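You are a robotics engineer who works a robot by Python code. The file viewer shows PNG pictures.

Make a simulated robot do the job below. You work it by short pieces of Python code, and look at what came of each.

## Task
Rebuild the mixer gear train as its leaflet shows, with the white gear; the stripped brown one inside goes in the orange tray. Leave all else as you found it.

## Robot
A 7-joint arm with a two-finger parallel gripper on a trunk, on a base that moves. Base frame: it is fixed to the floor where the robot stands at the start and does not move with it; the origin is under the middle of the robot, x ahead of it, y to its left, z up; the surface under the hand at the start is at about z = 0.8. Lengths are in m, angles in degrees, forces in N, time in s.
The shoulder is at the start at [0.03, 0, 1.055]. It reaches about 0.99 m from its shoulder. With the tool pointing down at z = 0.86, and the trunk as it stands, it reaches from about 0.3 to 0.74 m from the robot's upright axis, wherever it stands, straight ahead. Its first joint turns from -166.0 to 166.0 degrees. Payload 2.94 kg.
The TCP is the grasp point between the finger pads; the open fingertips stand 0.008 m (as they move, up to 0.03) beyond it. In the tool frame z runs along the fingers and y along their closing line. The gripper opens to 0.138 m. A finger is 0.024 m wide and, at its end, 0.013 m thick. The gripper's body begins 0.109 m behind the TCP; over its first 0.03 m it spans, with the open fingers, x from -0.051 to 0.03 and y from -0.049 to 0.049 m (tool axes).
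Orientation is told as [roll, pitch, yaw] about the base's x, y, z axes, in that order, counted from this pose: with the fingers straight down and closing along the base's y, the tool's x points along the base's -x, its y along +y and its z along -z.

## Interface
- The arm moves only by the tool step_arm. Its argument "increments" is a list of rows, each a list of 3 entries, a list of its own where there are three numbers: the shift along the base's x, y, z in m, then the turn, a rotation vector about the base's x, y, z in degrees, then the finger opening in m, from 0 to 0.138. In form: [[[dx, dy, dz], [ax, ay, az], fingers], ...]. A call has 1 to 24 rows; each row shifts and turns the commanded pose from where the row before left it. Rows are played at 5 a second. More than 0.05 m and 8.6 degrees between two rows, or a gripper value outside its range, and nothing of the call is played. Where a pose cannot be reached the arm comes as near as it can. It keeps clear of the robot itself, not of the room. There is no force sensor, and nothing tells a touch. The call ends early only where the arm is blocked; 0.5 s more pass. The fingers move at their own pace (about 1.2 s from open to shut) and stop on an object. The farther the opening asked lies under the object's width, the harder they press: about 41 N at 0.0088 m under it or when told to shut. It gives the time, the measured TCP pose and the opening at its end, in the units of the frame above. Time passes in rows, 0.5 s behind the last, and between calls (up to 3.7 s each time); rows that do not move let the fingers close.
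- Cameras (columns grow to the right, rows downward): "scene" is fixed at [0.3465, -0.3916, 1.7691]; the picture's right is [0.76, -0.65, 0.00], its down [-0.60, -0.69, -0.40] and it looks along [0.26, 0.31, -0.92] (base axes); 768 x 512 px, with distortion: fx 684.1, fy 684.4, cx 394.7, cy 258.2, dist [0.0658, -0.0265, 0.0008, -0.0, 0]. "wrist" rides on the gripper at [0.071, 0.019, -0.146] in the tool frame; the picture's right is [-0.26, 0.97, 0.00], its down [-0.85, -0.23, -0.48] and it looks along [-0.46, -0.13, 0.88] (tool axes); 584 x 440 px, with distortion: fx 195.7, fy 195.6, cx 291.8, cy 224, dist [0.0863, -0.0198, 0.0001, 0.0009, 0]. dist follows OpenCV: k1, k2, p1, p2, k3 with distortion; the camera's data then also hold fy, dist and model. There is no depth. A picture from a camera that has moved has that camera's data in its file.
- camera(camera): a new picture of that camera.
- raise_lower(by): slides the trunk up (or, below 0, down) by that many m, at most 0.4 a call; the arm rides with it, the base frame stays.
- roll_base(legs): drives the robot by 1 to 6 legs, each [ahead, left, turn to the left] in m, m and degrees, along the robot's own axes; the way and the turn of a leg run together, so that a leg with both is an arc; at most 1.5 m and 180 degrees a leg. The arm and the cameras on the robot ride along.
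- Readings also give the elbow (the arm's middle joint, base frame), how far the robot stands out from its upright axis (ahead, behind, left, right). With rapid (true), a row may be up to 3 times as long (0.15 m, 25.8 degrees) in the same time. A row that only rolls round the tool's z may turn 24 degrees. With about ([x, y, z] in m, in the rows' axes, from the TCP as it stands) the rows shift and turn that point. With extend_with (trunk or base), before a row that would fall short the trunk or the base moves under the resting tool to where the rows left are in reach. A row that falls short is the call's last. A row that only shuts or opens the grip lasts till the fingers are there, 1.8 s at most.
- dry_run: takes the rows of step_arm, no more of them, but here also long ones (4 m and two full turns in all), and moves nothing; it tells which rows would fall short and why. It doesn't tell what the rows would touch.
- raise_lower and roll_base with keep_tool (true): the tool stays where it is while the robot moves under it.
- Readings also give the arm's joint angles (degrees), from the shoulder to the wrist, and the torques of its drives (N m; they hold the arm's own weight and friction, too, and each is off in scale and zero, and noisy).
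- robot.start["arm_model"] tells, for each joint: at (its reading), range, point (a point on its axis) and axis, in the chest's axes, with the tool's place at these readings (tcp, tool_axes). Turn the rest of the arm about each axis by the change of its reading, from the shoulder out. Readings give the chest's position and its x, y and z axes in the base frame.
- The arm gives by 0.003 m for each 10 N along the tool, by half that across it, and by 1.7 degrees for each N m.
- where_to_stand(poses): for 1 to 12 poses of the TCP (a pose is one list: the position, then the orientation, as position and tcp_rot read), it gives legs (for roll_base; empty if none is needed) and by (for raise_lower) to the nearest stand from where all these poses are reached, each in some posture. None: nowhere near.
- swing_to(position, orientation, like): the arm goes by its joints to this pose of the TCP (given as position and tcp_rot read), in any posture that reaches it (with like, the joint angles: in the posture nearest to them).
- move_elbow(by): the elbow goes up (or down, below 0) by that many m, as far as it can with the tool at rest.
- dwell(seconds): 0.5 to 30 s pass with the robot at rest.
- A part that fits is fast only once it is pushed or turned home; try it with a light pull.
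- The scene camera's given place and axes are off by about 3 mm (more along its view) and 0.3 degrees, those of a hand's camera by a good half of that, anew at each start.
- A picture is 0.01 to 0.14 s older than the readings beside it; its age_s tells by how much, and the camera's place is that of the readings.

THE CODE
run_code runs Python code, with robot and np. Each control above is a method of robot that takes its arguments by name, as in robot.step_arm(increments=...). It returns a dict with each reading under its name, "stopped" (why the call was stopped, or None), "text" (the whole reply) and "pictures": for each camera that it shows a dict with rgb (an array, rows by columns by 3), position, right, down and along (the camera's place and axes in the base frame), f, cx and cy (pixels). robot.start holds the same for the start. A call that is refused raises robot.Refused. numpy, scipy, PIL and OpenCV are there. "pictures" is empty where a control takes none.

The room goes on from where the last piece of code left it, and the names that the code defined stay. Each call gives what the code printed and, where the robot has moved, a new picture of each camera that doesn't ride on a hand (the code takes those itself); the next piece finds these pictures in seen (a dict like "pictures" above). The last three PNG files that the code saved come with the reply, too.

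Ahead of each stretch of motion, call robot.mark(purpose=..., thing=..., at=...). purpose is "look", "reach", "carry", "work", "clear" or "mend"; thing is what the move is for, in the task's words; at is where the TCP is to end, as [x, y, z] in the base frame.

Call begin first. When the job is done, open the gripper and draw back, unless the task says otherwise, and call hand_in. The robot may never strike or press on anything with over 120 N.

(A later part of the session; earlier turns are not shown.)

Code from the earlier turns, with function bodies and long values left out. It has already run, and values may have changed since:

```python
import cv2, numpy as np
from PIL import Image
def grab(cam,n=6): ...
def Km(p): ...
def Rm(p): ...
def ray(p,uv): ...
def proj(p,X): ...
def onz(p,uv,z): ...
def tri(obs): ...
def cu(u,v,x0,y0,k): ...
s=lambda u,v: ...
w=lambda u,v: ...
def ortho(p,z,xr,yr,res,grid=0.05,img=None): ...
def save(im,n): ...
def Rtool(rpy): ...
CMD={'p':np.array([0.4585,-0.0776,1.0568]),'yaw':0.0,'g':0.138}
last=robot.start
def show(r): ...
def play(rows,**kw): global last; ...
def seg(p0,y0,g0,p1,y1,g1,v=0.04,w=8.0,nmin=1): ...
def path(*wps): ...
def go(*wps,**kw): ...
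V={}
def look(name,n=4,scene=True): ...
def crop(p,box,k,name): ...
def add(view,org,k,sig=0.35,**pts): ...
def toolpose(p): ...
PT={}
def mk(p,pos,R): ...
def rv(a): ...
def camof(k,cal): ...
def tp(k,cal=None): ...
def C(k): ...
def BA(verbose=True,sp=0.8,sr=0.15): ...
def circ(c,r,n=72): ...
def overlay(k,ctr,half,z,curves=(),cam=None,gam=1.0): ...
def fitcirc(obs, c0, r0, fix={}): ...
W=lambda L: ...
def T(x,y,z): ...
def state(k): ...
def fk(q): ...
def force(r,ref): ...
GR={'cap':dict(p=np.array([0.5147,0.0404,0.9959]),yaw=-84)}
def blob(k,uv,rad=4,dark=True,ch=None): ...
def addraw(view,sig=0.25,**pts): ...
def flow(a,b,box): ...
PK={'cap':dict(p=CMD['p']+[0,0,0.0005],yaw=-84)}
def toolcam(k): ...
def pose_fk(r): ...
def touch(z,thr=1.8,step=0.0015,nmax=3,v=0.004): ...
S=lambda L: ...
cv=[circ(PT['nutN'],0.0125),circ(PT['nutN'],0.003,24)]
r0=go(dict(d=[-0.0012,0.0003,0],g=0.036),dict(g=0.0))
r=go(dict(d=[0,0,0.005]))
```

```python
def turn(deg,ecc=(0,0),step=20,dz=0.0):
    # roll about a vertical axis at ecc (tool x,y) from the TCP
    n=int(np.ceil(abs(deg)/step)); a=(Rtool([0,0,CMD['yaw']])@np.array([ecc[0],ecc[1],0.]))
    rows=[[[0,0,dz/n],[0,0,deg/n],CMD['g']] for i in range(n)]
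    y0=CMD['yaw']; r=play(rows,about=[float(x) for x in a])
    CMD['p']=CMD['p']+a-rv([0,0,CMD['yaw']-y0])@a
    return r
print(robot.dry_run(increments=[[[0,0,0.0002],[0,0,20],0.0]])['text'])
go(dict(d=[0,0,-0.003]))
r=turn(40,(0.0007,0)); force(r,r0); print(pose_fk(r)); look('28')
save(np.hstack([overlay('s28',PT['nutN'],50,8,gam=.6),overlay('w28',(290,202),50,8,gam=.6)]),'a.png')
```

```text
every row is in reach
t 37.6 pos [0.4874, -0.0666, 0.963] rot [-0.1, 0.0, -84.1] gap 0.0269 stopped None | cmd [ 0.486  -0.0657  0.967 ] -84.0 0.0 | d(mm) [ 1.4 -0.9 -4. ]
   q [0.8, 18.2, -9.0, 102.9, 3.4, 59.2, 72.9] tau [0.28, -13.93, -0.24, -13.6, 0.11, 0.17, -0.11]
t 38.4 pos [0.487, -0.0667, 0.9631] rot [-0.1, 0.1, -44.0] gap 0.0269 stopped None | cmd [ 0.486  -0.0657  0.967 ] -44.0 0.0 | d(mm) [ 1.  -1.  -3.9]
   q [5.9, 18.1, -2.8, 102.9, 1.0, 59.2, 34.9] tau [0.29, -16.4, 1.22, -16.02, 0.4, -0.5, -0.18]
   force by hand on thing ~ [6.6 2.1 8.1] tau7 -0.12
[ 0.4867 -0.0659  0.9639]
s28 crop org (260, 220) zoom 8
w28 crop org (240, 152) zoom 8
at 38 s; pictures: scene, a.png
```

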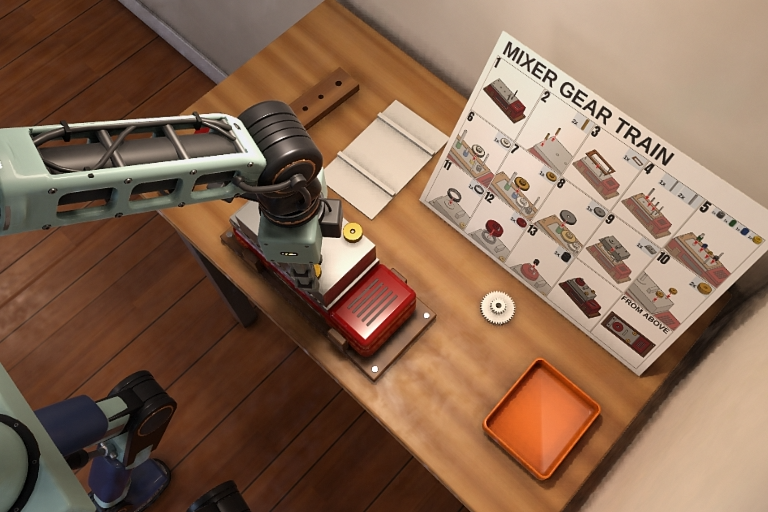

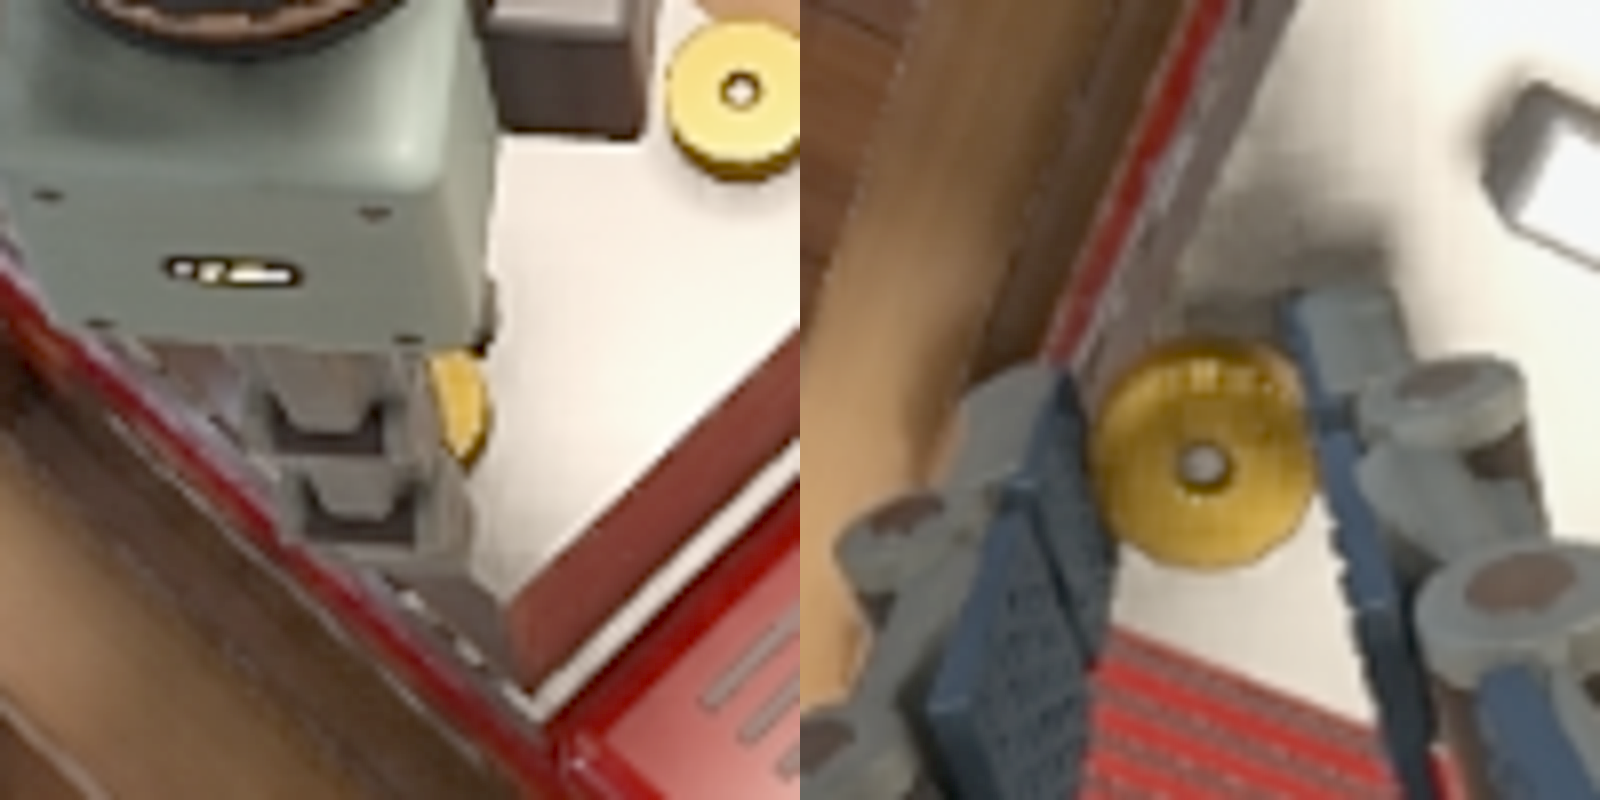

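```python
for i in range(3):
    r=turn(60,(0.0007,0)); force(r,r0); p_=pose_fk(r); print(p_)
    if p_[2]>0.9655 and r['position'][2]>0.9645: break
look('29')
save(np.hstack([overlay('s29',PT['nutN'],50,8,gam=.6),overlay('w29',(290,202),50,8,gam=.6)]),'a.png')
```

```text
t 39.5 pos [0.4864, -0.0666, 0.9638] rot [-0.1, 0.2, 16.2] gap 0.0269 stopped None | cmd [ 0.4864 -0.0655  0.967 ] 16.0 0.0 | d(mm) [-0.  -1.1 -3.2]
   q [13.4, 18.1, 6.4, 102.9, -2.6, 59.3, -22.1] tau [-0.95, -14.96, 2.89, -15.01, 1.17, -0.2, -0.1]
   force by hand on thing ~ [6.3 5.2 5.6] tau7 -0.04
[ 0.4865 -0.066   0.9645]
t 40.4 pos [0.4868, -0.0671, 0.964] rot [-0.1, 0.2, 76.0] gap 0.0269 stopped None | cmd [ 0.4866 -0.0648  0.967 ] 76.0 0.0 | d(mm) [ 0.2 -2.3 -3. ]
   q [23.5, 18.6, 18.6, 103.1, -7.2, 59.2, -78.2] tau [-0.75, -14.58, 3.46, -13.73, 1.29, -0.04, -0.18]
   force by hand on thing ~ [4.1 5.7 5.4] tau7 -0.12
[ 0.4871 -0.0666  0.965 ]
t 41.5 pos [0.4874, -0.0659, 0.9628] rot [-0.1, 0.3, 136.2] gap 0.0269 stopped None | cmd [ 0.4861 -0.0643  0.967 ] 136.0 0.0 | d(mm) [ 1.3 -1.6 -4.2]
   q [31.8, 19.7, 28.7, 103.3, -11.0, 59.4, -135.3] tau [-0.41, -13.98, 3.06, -11.2, 0.92, 0.89, -0.1]
   force by hand on thing ~ [-0.9  5.5  5. ] tau7 -0.04
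[ 0.4868 -0.0665  0.9645]
s29 crop org (260, 220) zoom 8
w29 crop org (240, 152) zoom 8
at 41 s; pictures: scene, a.png
```

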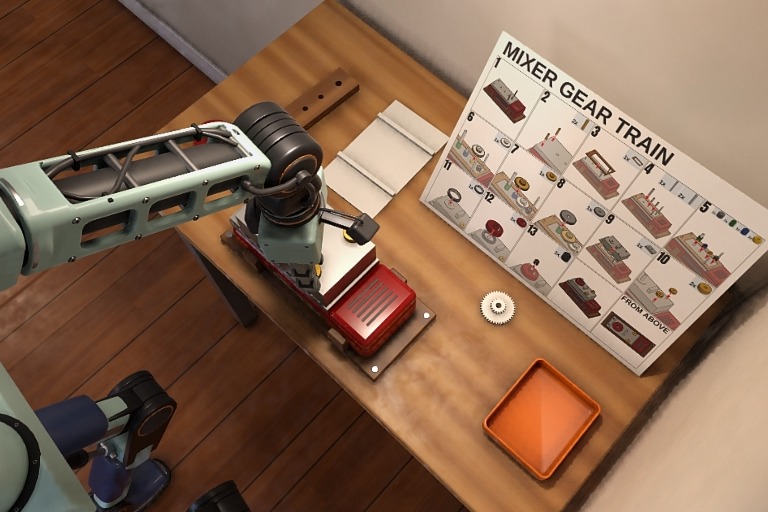

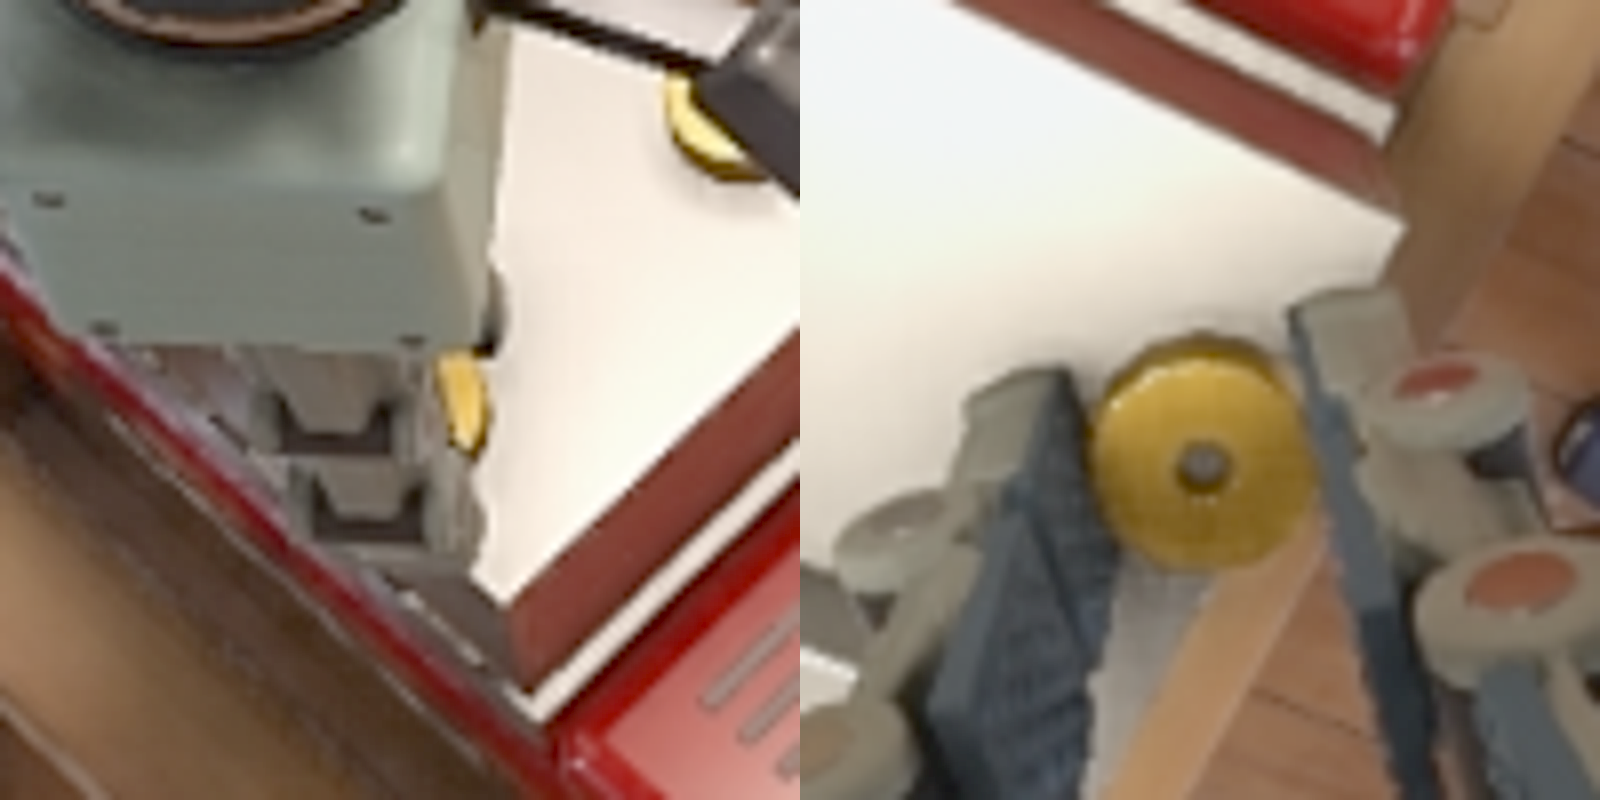

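```python
for d_ in (40,60,80): print(d_,robot.dry_run(increments=[[[0,0,0],[0,0,20],0.0]]*(d_//20))['text'])
for n_ in (15,16,17,18): print(-20*n_,robot.dry_run(increments=[[[0,0,0],[0,0,-20],0.04]]*n_)['text'])
save(np.hstack([overlay('w'+k,(290,209),16,32,gam=.7) for k in ['26','29']]),'a.png')
crop(V['w29'],(0,0,584,440),2,'b.png')
```

```text
40 every row is in reach
60 every row is in reach
80 every row is in reach
-300 every row is in reach
-320 every row is in reach
-340 every row is in reach
-360 every row is in reach
w26 crop org (274, 193) zoom 32
w29 crop org (274, 193) zoom 32
at 41 s; pictures: scene, b.png
```

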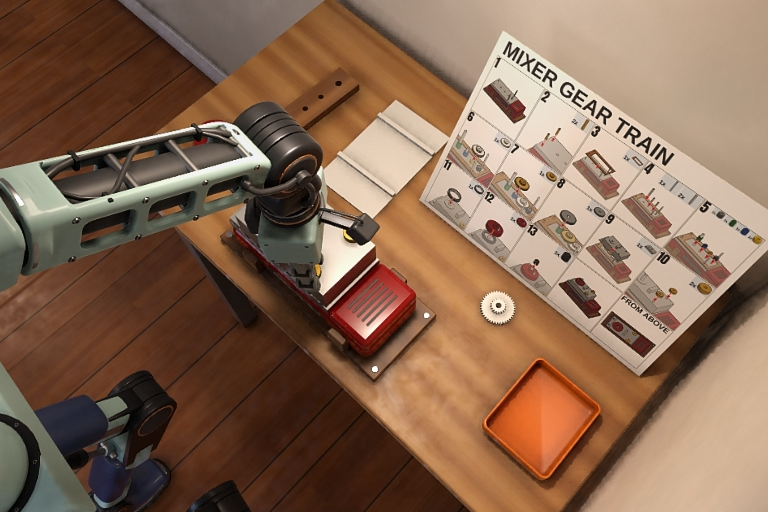

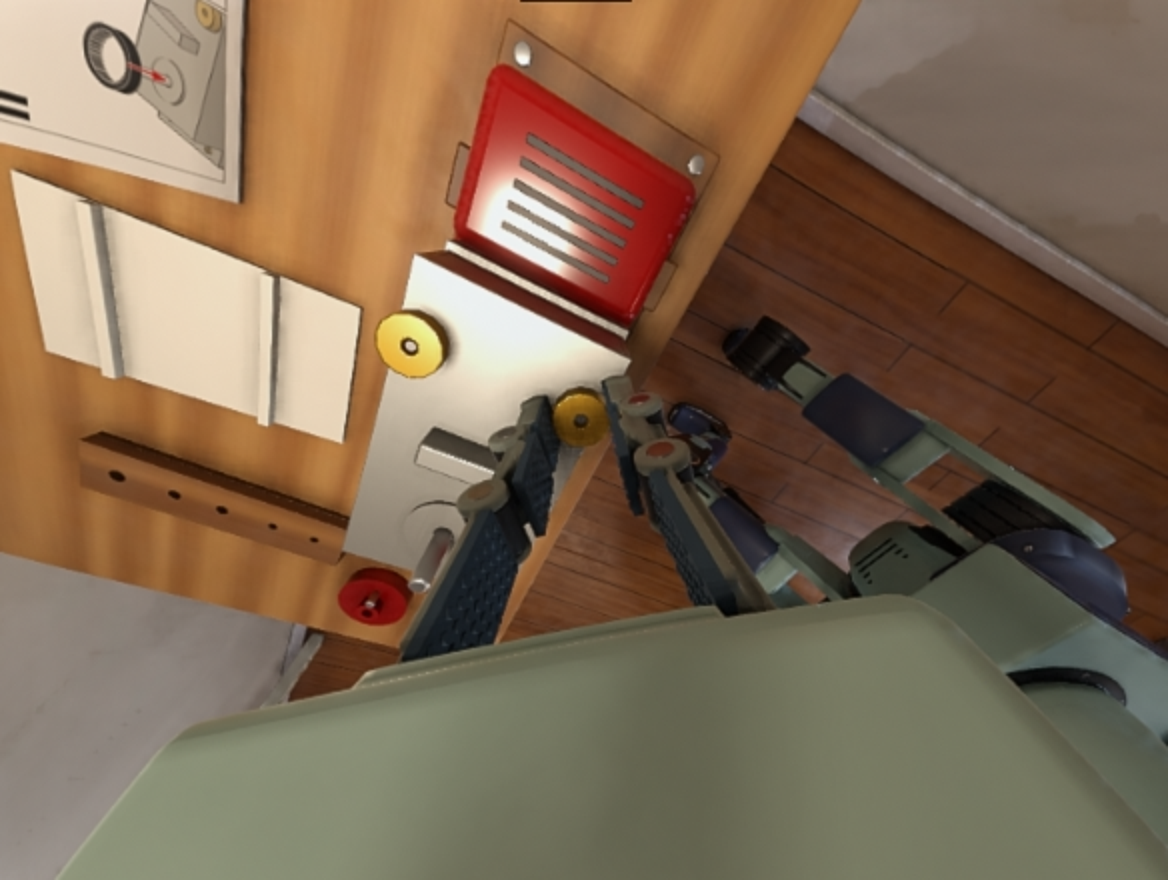

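```python
def sheet(k,names,half=8,z=12,cols=8,uvs=None,name='a.png'):
    p=C(k); tiles=[]
    for i,n in enumerate(names):
        c=proj(p,PT[n])[0] if uvs is None else uvs[i]; x0,y0=int(round(c[0]))-half,int(round(c[1]))-half
        im=np.array(Image.fromarray(p['rgb']).crop((x0,y0,x0+2*half,y0+2*half)).resize((2*half*z,2*half*z),Image.BICUBIC))
        q=(c-[x0,y0]+.5)*z-.5; cv2.circle(im,(int(q[0]*16),int(q[1]*16)),32,(0,255,0),-1,cv2.LINE_AA,4); cv2.putText(im,k+' '+n,(2,12),0,0.45,(0,255,255),1); tiles.append(im)
    while len(tiles)%cols: tiles.append(tiles[0]*0)
    return np.vstack([np.hstack(tiles[i:i+cols]) for i in range(0,len(tiles),cols)])
def corner(k,uv,w=3):
    g=V[k]['f32'].mean(2).astype(np.float32); return cv2.cornerSubPix(g,np.float32([[uv]]),(w,w),(-1,-1),(3,50,1e-3))[0,0].astype(float)
PT['shaft']=np.array([0.5135,0.0406,0.9704]); PT['scrFR']=onz(C('s1'),cu(1358,1173,200,120,6),0.816)
n29=['matNL','matNR','matFR','matFL','h1','h2','h3','h4','h5','nutF','nutN','covFR','covNR','scrNR','scrFR','shaft']
n26=['matNR','leafBL','nutF','nutN','covFR','covNR','shaft','white']
save(np.vstack([sheet('w29',n29),sheet('w26',n26),sheet('w28',n26)]),'s1.png')
save(np.hstack([overlay('w'+k,(290,209),16,24,gam=.7) for k in ['26','29']]),'s2.png')
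```

```text
w26 crop org (274, 193) zoom 24
w29 crop org (274, 193) zoom 24
at 41 s; pictures: s1.png, s2.png
```

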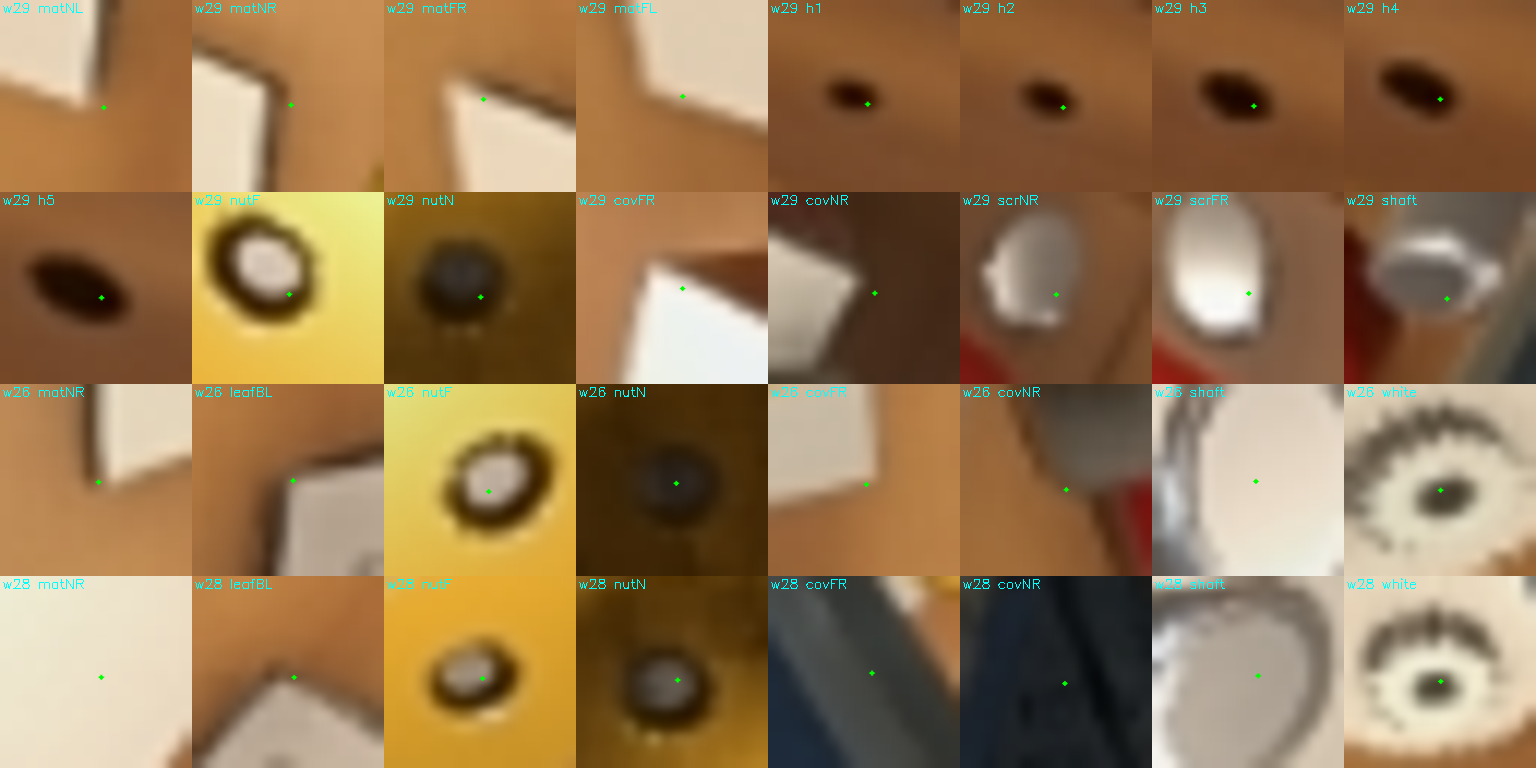

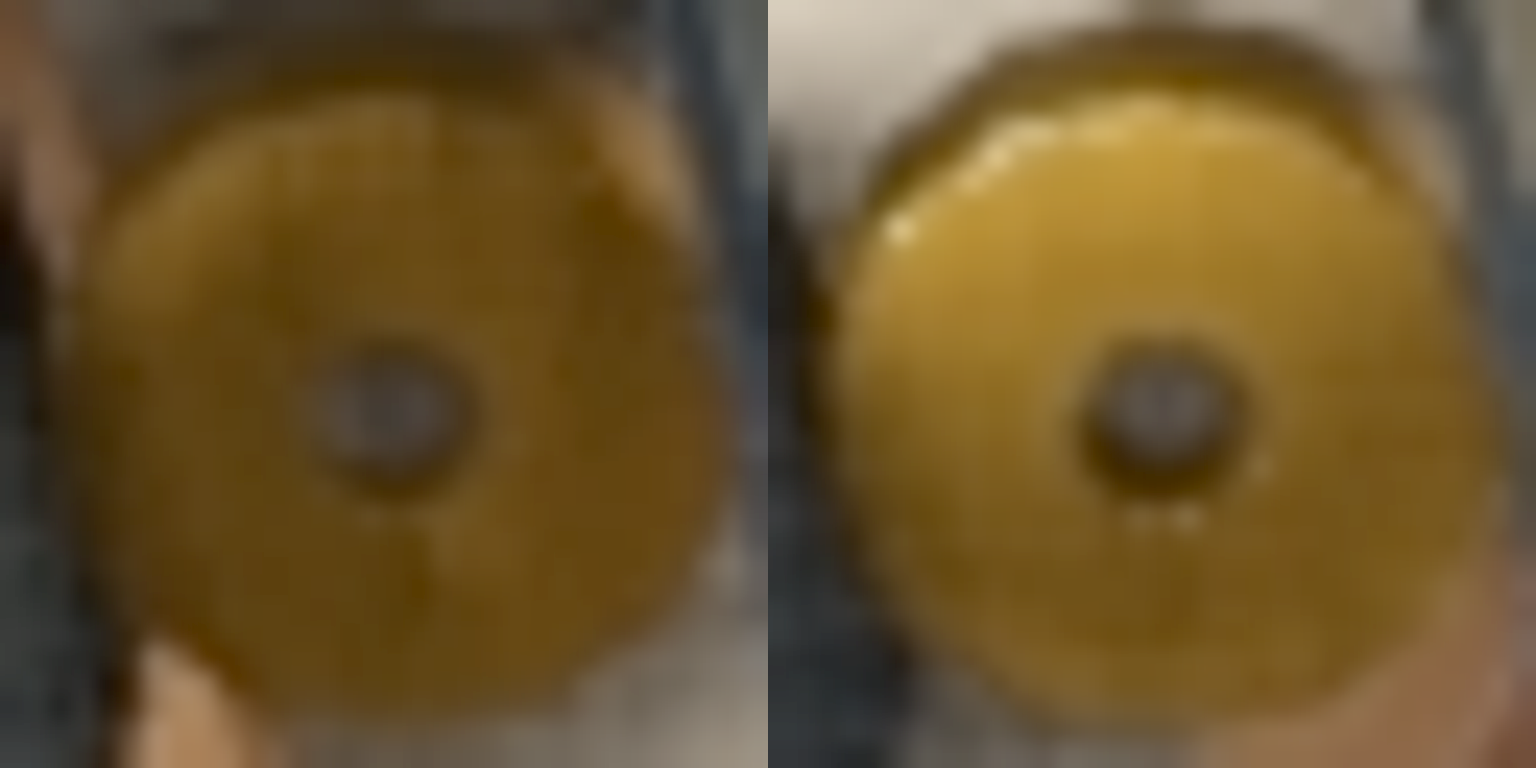

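```python
def addsheet(k,names,picks,row0=0,half=8,z=12,cols=8,sig=0.35):
    p=C(k); new={}
    for i,n in enumerate(names):
        if n not in picks: continue
        c=proj(p,PT[n])[0]; x0,y0=int(round(c[0]))-half,int(round(c[1]))-half
        u,v=picks[n]; u-=(i%cols)*2*half*z; v-=(row0+i//cols)*2*half*z
        assert 0<=u<2*half*z and 0<=v<2*half*z,n
        new[n]=cu(u,v,x0,y0,z)
    addraw(k,sig=sig,**new)
addsheet('w29',n29,dict(matNL=(92,106),matNR=(271,88),matFR=(447,78),matFL=(650,92),h1=(852,96),h2=(1048,100),h3=(1236,97),h4=(1418,89),h5=(76,290),nutF=(260,269),covFR=(650,259),covNR=(862,277),scrNR=(1034,268),scrFR=(1216,262),shaft=(1430,282)))
addsheet('w26',n26,dict(matNR=(100,492),leafBL=(287,474),nutF=(498,482),nutN=(677,486),covFR=(879,482),white=(1444,497)),row0=2)
addsheet('w28',n26,dict(leafBL=(280,675),nutF=(474,678),nutN=(666,690),white=(1436,688)),row0=3)
add('s1',(200,120),6,scrFR=(1358,1173)); add('s6',(244,170),20,shaft=(632,485))
BA()
for k in ['w26','w28','w29']: state(k)
r=turn(40,(0.0007,0)); force(r,r0); print(pose_fk(r))
```

```text
rms 0.17163484073957253 tipz {'w0': (0.1382, np.float64(7.9)), 'w1': (0.0499, np.float64(29.4)), 'w6': (0.0175, np.float64(29.6))} [12.1797  0.3258]
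s [-1.55 -3.57  4.32 -0.43  0.12 -0.12]
m [ 0.18  1.36  0.62 -0.1  -0.02 -0.05]
w0 [ 0.29  0.15 -0.27 -0.06 -0.05  0.06]
w1 [0.29 0.33 0.42 0.05 0.1  0.02]
w26 [ 0.01 -0.22 -0.25  0.08 -0.06 -0.02]
w28 [ 0.47  0.69  0.18  0.05 -0.05 -0.01]
w29 [-1.17  0.12  0.05  0.03  0.09 -0.03]
w6 [ 0.01 -0.92 -0.23 -0.04 -0.04  0.03]
matNL [0.6192 0.1144 0.8006]
matNR [ 0.6369 -0.0044  0.8026]
matFL [0.8165 0.1454 0.8016]
matFR [0.8348 0.027  0.8016]
leafBL [ 0.7173 -0.0269  0.803 ]
nutF [ 0.5639 -0.0581  0.9444]
nutN [ 0.4863 -0.0665  0.9442]
covFR [ 0.5778 -0.0887  0.9302]
covNR [ 0.4791 -0.099   0.9292]
scrNL [0.4504 0.1145 0.8143]
pin [0.5158 0.0237 0.9607]
cap [0.5143 0.0401 0.9776]
hNR [ 0.4978 -0.0249  0.9504]
hFR [ 0.5449 -0.0195  0.9467]
hFL [ 0.5439 -0.0086  0.9474]
hNL [ 0.497  -0.0141  0.9492]
white [ 0.6852 -0.24    0.813 ]
h1 [0.6075 0.2188 0.8146]
covNL [0.4615 0.0723 0.9282]
h2 [0.6425 0.2207 0.8147]
scrNR [ 0.4844 -0.1943  0.8144]
h3 [0.6824 0.2227 0.8148]
h4 [0.7174 0.2244 0.8149]
h5 [0.7574 0.2264 0.8149]
tabNL [0.3819 0.3469 0.795 ]
blkNR [0.5856 0.1927 0.8139]
blkNL [0.5818 0.2416 0.8134]
blkNRb [0.5843 0.1932 0.7989]
scrFR [ 0.5938 -0.1824  0.8141]
shaft [0.5141 0.0406 0.9694]
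w26 tcp [ 0.4862 -0.0657  0.9642] rot [ -0.24   0.18 -84.02] -cmd [ 0.2  0.  -0.8] gap 0.0269
w28 tcp [ 0.4858 -0.0661  0.9639] rot [ -0.25   0.13 -43.93] -cmd [-0.6 -0.6 -3.1] gap 0.0269
w29 tcp [ 0.4869 -0.0667  0.9637] rot [ -0.27   0.28 136.46] -cmd [ 1.5 -2.2 -3.3] gap 0.0269
t 42.2 pos [0.4876, -0.0655, 0.963] rot [-0.1, 0.3, 176.1] gap 0.0269 stopped None | cmd [ 0.4854 -0.0645  0.967 ] 176.0 0.0 | d(mm) [ 2.2 -1.  -4. ]
   q [37.7, 20.9, 36.1, 103.3, -14.0, 59.9, -172.6] tau [-0.24, -13.56, 3.63, -11.45, 1.06, 0.96, -0.15]
   force by hand on thing ~ [-0.5  5.8  5. ] tau7 -0.09
[ 0.4869 -0.0662  0.9651]
at 42 s; pictures: scene
```

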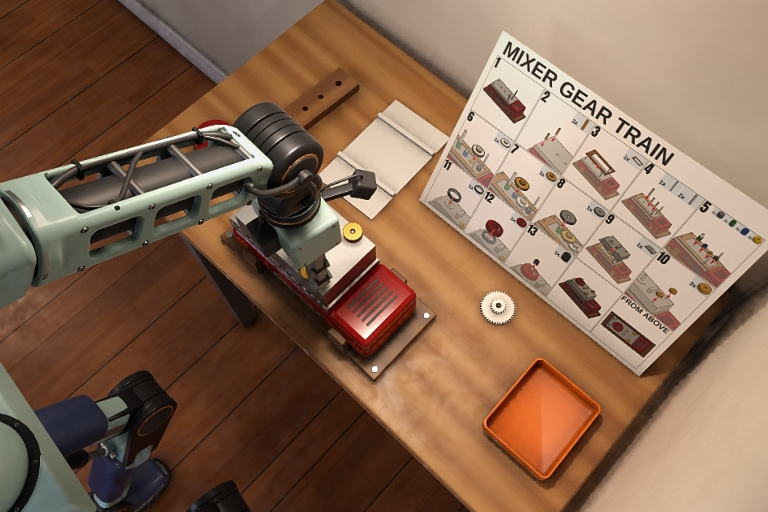

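```python
go(dict(p=[0.4862,-0.0659,0.9652],g=0.037))
turn(-260,step=24); look('30',n=8); print(pose_fk(last))
cv=[circ(PT['nutN'],0.0135),circ(PT['nutN'],0.003,24)]
save(np.vstack([np.hstack([overlay('s'+k,PT['nutN'],16,24,cv,gam=.7) for k in ['25','30']]),np.hstack([overlay('w'+k,(290,209),16,24,gam=.7) for k in ['25','30']])]),'s2.png')
```

```text
t 43.0 pos [0.4869, -0.0649, 0.9655] rot [-0.1, 0.0, 175.8] gap 0.0364 stopped None | cmd [ 0.4862 -0.0659  0.9652] 176.0 0.037 | d(mm) [0.7 1.  0.3]
   q [37.5, 21.1, 36.0, 103.1, -13.9, 60.3, -172.2] tau [0.53, -11.18, 1.74, -10.76, 0.14, 0.08, -0.11]
t 45.9 pos [0.4866, -0.065, 0.9655] rot [-0.1, 0.1, -84.2] gap 0.0364 stopped None | cmd [ 0.4862 -0.0659  0.9652] -84.0 0.037 | d(mm) [0.4 0.9 0.3]
   q [0.6, 18.0, -9.3, 103.2, 3.4, 59.2, 73.1] tau [0.02, -12.33, -0.25, -11.6, 0.16, 0.02, -0.04]
[ 0.4852 -0.0662  0.9645]
s25 crop org (294, 254) zoom 24
s30 crop org (294, 254) zoom 24
w25 crop org (274, 193) zoom 24
w30 crop org (274, 193) zoom 24
at 46 s; pictures: scene, s2.png
```

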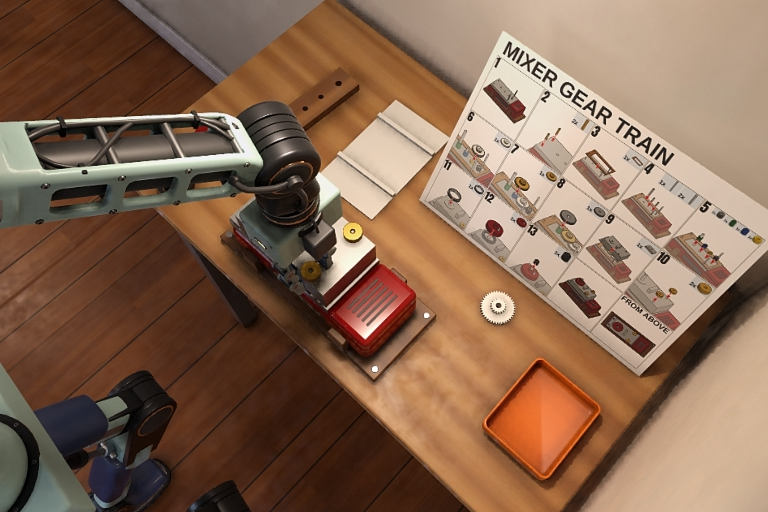

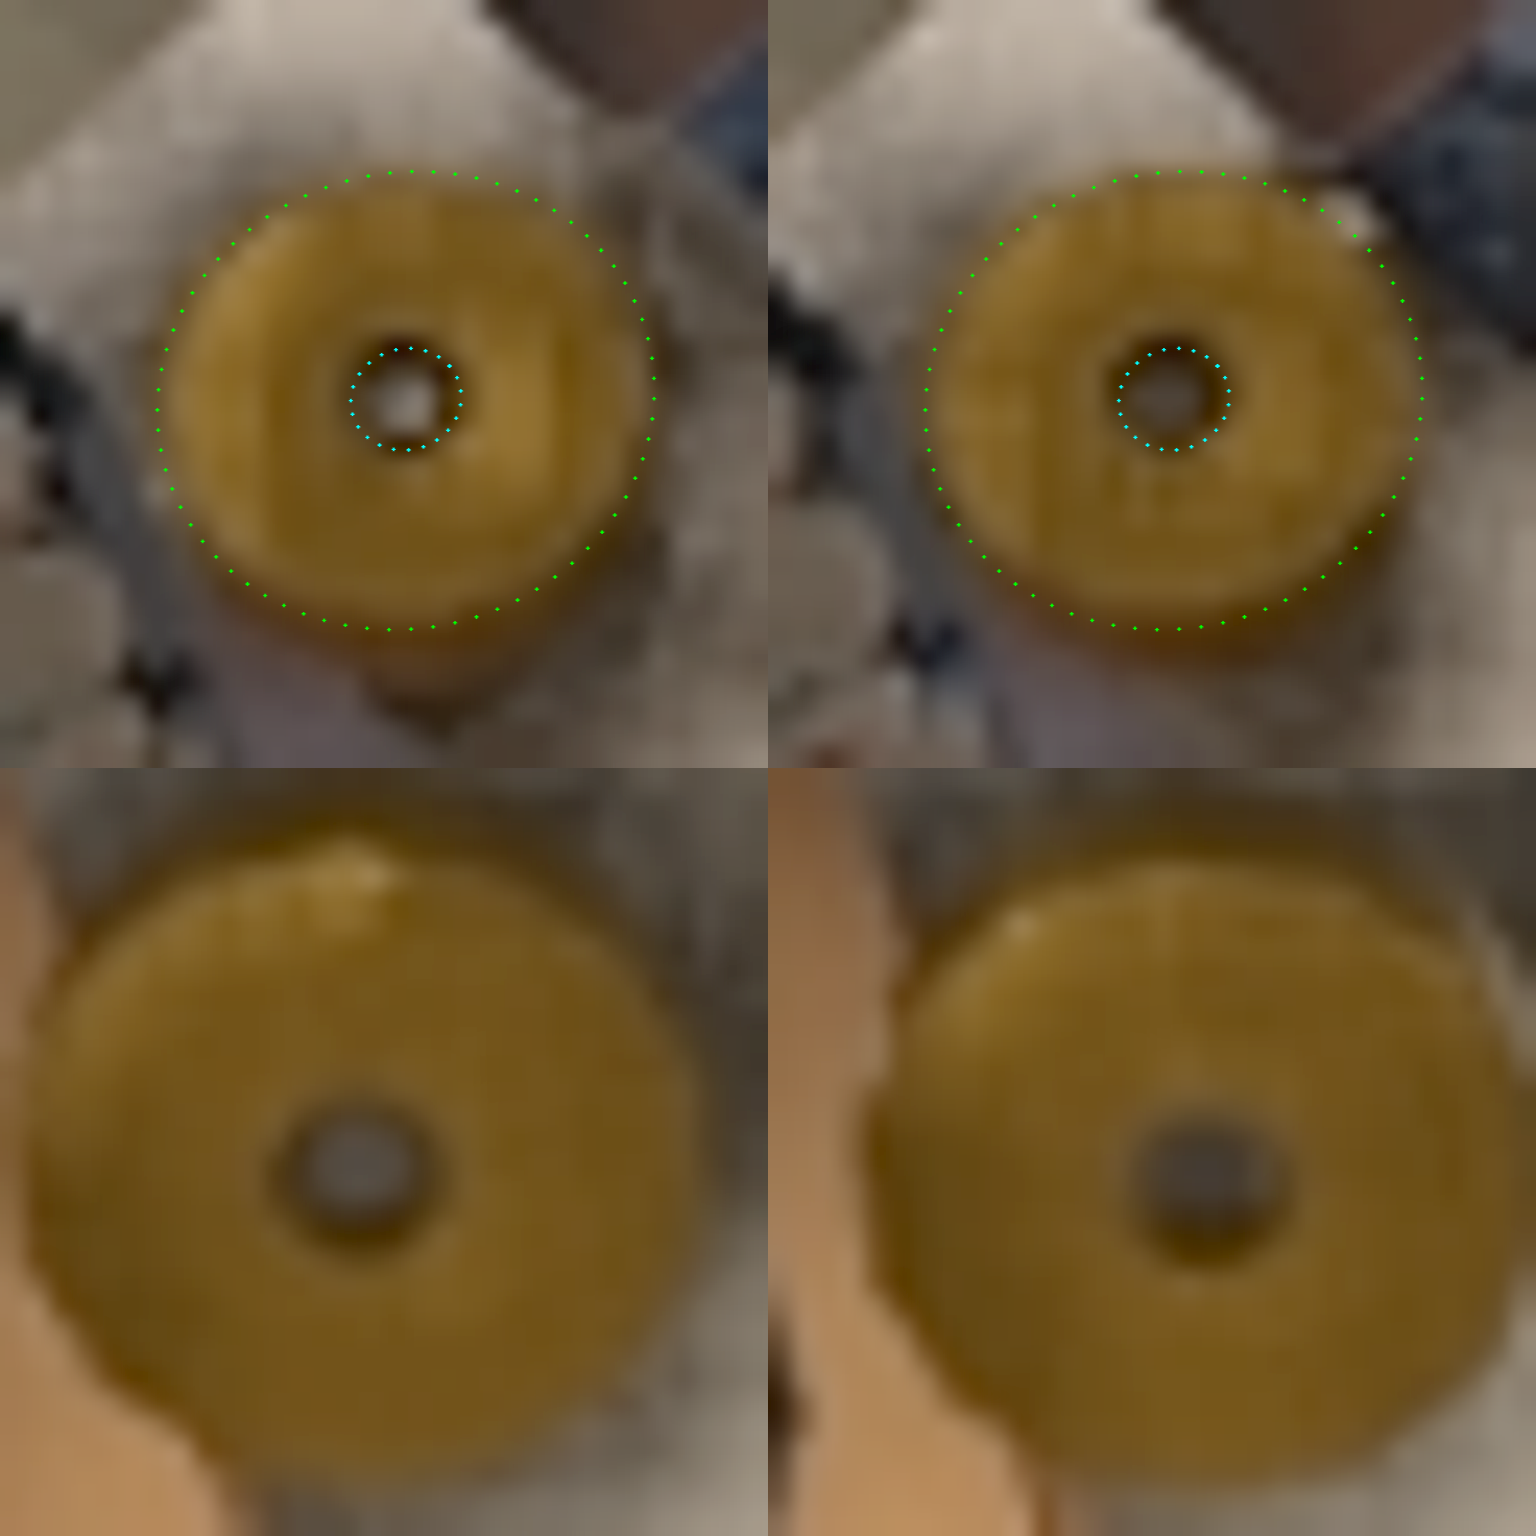

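```python
turn(-96,step=24)
r0=go(dict(d=[0.0003,-0.0003,0.0004],g=0.0)); look('31',scene=False); print(pose_fk(r0))
def nutoff(k,z=0.0195):
    uv=blob(k,(290,209),4.5); X=onz(toolcam(k),uv,z); print('nut in tool',X,uv); return X
e=nutoff('w31')
turned=260
for i in range(4):
    r=turn(89,e[:2]*[1,0],step=23,dz=0.0028 if i==0 else 0.0002); turned+=89; F=force(r,r0); p_=pose_fk(r); print(turned,p_,'lag',round((CMD['p'][2]-p_[2])*1000,1))
    if CMD['p'][2]-p_[2]<0.0015 and F[2]<3: break
```

```text
t 47.1 pos [0.4844, -0.0666, 0.9642] rot [-0.1, -0.2, 179.7] gap 0.0364 stopped None | cmd [ 0.4862 -0.0659  0.9652] -180.0 0.037 | d(mm) [-1.8 -0.7 -1. ]
   q [-10.9, 19.1, -23.4, 103.1, 8.7, 59.7, 164.5] tau [0.36, -11.89, -0.72, -11.16, 0.2, -0.07, -0.1]
t 47.8 pos [0.4847, -0.0668, 0.9639] rot [-0.1, -0.2, 179.7] gap 0.0269 stopped None | cmd [ 0.4865 -0.0662  0.9656] -180.0 0.0 | d(mm) [-1.8 -0.6 -1.7]
   q [-10.8, 19.3, -23.3, 102.9, 8.8, 59.9, 164.4] tau [0.4, -11.96, -1.09, -12.86, -0.11, -0.58, -0.02]
[ 0.4857 -0.0662  0.9644]
nut in tool [ 0.0013 -0.0002  0.0195] [289.2329 208.2383]
t 49.0 pos [0.487, -0.0684, 0.965] rot [-0.2, -0.2, -91.0] gap 0.0269 stopped None | cmd [ 0.4865 -0.0662  0.9684] -91.0 0.0 | d(mm) [ 0.5 -2.2 -3.4]
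   q [0.8, 18.2, -9.1, 102.8, 2.9, 59.3, 80.1] tau [-0.49, -15.13, 0.8, -15.34, 0.84, 0.04, -0.13]
   force by hand on thing ~ [-0.   3.3  7.4] tau7 -0.11
349 [ 0.4869 -0.0685  0.965 ] lag 3.4
t 50.2 pos [0.4874, -0.0659, 0.9643] rot [-0.1, 0.1, -1.9] gap 0.0269 stopped None | cmd [ 0.4878 -0.0675  0.9686] -2.0 0.0 | d(mm) [-0.4  1.6 -4.3]
   q [12.0, 18.3, 4.7, 102.4, -1.9, 59.5, -4.7] tau [-0.26, -15.91, 1.27, -16.55, 0.38, -0.47, -0.12]
   force by hand on thing ~ [1.7 2.8 8.9] tau7 -0.1
438 [ 0.4888 -0.0661  0.9654] lag 3.2
t 51.4 pos [0.4877, -0.0644, 0.965] rot [-0.1, 0.1, 87.0] gap 0.0269 stopped None | cmd [ 0.4891 -0.0662  0.9688] 87.0 0.0 | d(mm) [-1.4  1.8 -3.8]
   q [23.5, 18.5, 18.7, 103.1, -6.9, 59.3, -89.2] tau [0.99, -15.75, 0.91, -16.64, -0.33, -0.51, -0.18]
   force by hand on thing ~ [1.5 0.7 9.1] tau7 -0.16
527 [ 0.4869 -0.0647  0.9659] lag 2.9
t 52.6 pos [0.4843, -0.0663, 0.9658] rot [-0.1, -0.2, 176.0] gap 0.0269 stopped None | cmd [ 0.4879 -0.0649  0.969 ] 176.0 0.0 | d(mm) [-3.6 -1.4 -3.2]
   q [37.6, 20.9, 36.0, 103.2, -13.8, 60.5, -172.6] tau [-0.43, -14.42, 3.98, -17.27, 0.48, -0.62, -0.11]
   force by hand on thing ~ [3.7 4.8 8.5] tau7 -0.09
616 [ 0.4847 -0.0657  0.9655] lag 3.5
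at 53 s; pictures: scene
```

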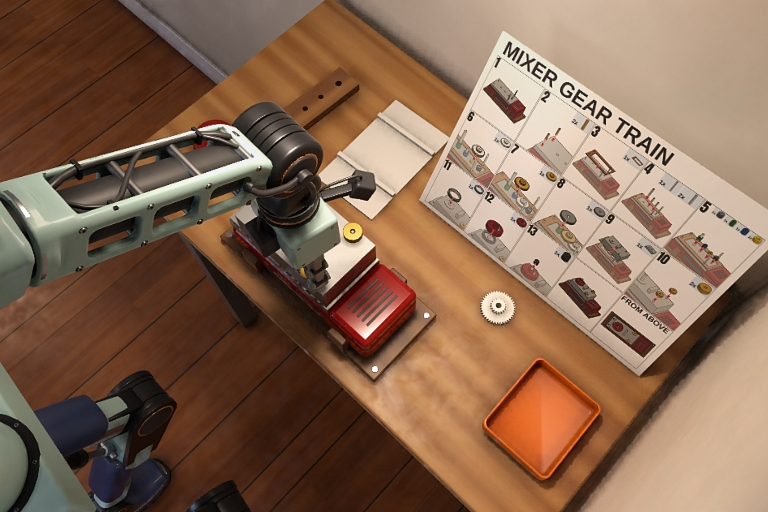

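```python
go(dict(p=[0.4872,-0.0662,0.9665],g=0.037))
turn(-260,step=24); look('32',n=8); print(pose_fk(last))
turn(-96,step=24)
r0=go(dict(d=[0.0004,0,0],g=0.0)); look('33',scene=False); print(pose_fk(r0))
e=nutoff('w33')
def unscrew(r0,e,parts=2,total=356,pre=0.003):
    global turned
    for i in range(parts):
        r=turn(total/parts,e[:2]*[1,0],step=23,dz=(pre if i==0 else 0)+0.0008/parts); turned+=total/parts; F=force(r,r0); p_=pose_fk(r); lag=CMD['p'][2]-p_[2]; print('turned',turned,p_,'lag',round(lag*1000,1))
        if lag<0.002 and F[2]<4: print('FREE'); return True
    return False
free=unscrew(r0,e,parts=4)
save(np.vstack([np.hstack([overlay('s'+k,PT['nutN'],16,24,cv,gam=.7) for k in ['25','32']]),np.hstack([overlay('w'+k,(290,209),16,24,gam=.7) for k in ['25','32']])]),'s2.png')
```

```text
t 53.4 pos [0.4877, -0.0666, 0.9668] rot [-0.1, -0.1, 176.1] gap 0.0366 stopped None | cmd [ 0.4872 -0.0662  0.9665] 176.0 0.037 | d(mm) [ 0.5 -0.4  0.3]
   q [37.4, 21.1, 35.9, 102.7, -13.9, 60.7, -172.5] tau [0.35, -11.86, 1.84, -10.76, 0.12, -0.05, -0.02]
t 56.1 pos [0.4877, -0.0659, 0.9655] rot [-0.3, 0.1, -84.4] gap 0.0366 stopped None | cmd [ 0.4872 -0.0662  0.9665] -84.0 0.037 | d(mm) [ 0.5  0.3 -1. ]
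   q [0.6, 18.3, -9.3, 102.4, 3.4, 59.9, 73.3] tau [0.48, -11.86, -0.21, -11.82, 0.18, 0.05, -0.11]
[ 0.4873 -0.0663  0.9665]
t 57.4 pos [0.4879, -0.0665, 0.9658] rot [-0.2, -0.2, 179.8] gap 0.0366 stopped None | cmd [ 0.4872 -0.0662  0.9665] -180.0 0.037 | d(mm) [ 0.7 -0.3 -0.7]
   q [-12.9, 19.7, -25.9, 102.5, 9.9, 60.2, 163.6] tau [0.13, -12.59, -0.96, -11.02, 0.01, 0.12, -0.05]
t 58.1 pos [0.4867, -0.0665, 0.9647] rot [-0.1, -0.2, 179.7] gap 0.0268 stopped None | cmd [ 0.4876 -0.0662  0.9665] -180.0 0.0 | d(mm) [-0.9 -0.3 -1.8]
   q [-12.9, 19.7, -25.9, 102.5, 9.8, 60.1, 163.6] tau [-0.6, -12.15, 0.01, -11.24, 0.64, 0.21, -0.09]
[ 0.4881 -0.0666  0.966 ]
nut in tool [-0.0008 -0.0001  0.0195] [289.8728 210.2832]
t 59.5 pos [0.4862, -0.066, 0.9649] rot [0.1, -0.2, -91.0] gap 0.0268 stopped None | cmd [ 0.4876 -0.0662  0.9697] -91.0 0.0 | d(mm) [-1.4  0.2 -4.8]
   q [-1.3, 18.1, -11.3, 102.9, 3.8, 59.3, 79.5] tau [-0.94, -15.85, 1.08, -15.77, 0.8, 0.33, -0.16]
   force by hand on thing ~ [3.  1.2 8.5] tau7 -0.07
turned 705.0 [ 0.4871 -0.0658  0.9661] lag 3.6
t 60.7 pos [0.4856, -0.067, 0.9648] rot [-0.1, -0.3, -1.9] gap 0.0268 stopped None | cmd [ 0.4868 -0.0654  0.9699] -2.0 0.0 | d(mm) [-1.2 -1.6 -5.1]
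   q [10.2, 17.5, 2.3, 103.3, -0.9, 59.0, -5.6] tau [0.12, -16.63, 0.85, -14.06, 0.28, 0.73, -0.12]
   force by hand on thing ~ [-1.3  0.1 10.2] tau7 -0.03
turned 794.0 [ 0.4856 -0.0666  0.9665] lag 3.4
t 62.0 pos [0.4871, -0.0671, 0.9665] rot [-0.1, -0.2, 87.0] gap 0.0268 stopped None | cmd [ 0.4859 -0.0662  0.9701] 87.0 0.0 | d(mm) [ 1.2 -0.9 -3.6]
   q [24.2, 18.5, 19.0, 102.9, -6.6, 59.6, -89.8] tau [1.02, -15.17, 1.1, -15.27, -0.17, 0.32, -0.12]
   force by hand on thing ~ [ 2.4 -1.6  7.4] tau7 -0.03
turned 883.0 [ 0.4866 -0.0668  0.9672] lag 2.9
t 63.2 pos [0.4869, -0.0654, 0.9661] rot [0.0, -0.2, 176.2] gap 0.0268 stopped None | cmd [ 0.4867 -0.067   0.9703] 176.0 0.0 | d(mm) [ 0.2  1.6 -4.2]
   q [36.1, 20.8, 34.3, 102.5, -13.2, 60.8, -173.1] tau [-0.63, -15.66, 3.98, -17.08, 0.66, -0.25, -0.12]
   force by hand on thing ~ [ 5.4  2.3 10.1] tau7 -0.03
turned 972.0 [ 0.4876 -0.066   0.9677] lag 2.6
s25 crop org (294, 254) zoom 24
s32 crop org (294, 254) zoom 24
w25 crop org (274, 193) zoom 24
w32 crop org (274, 193) zoom 24
at 63 s; pictures: scene, s2.png
```

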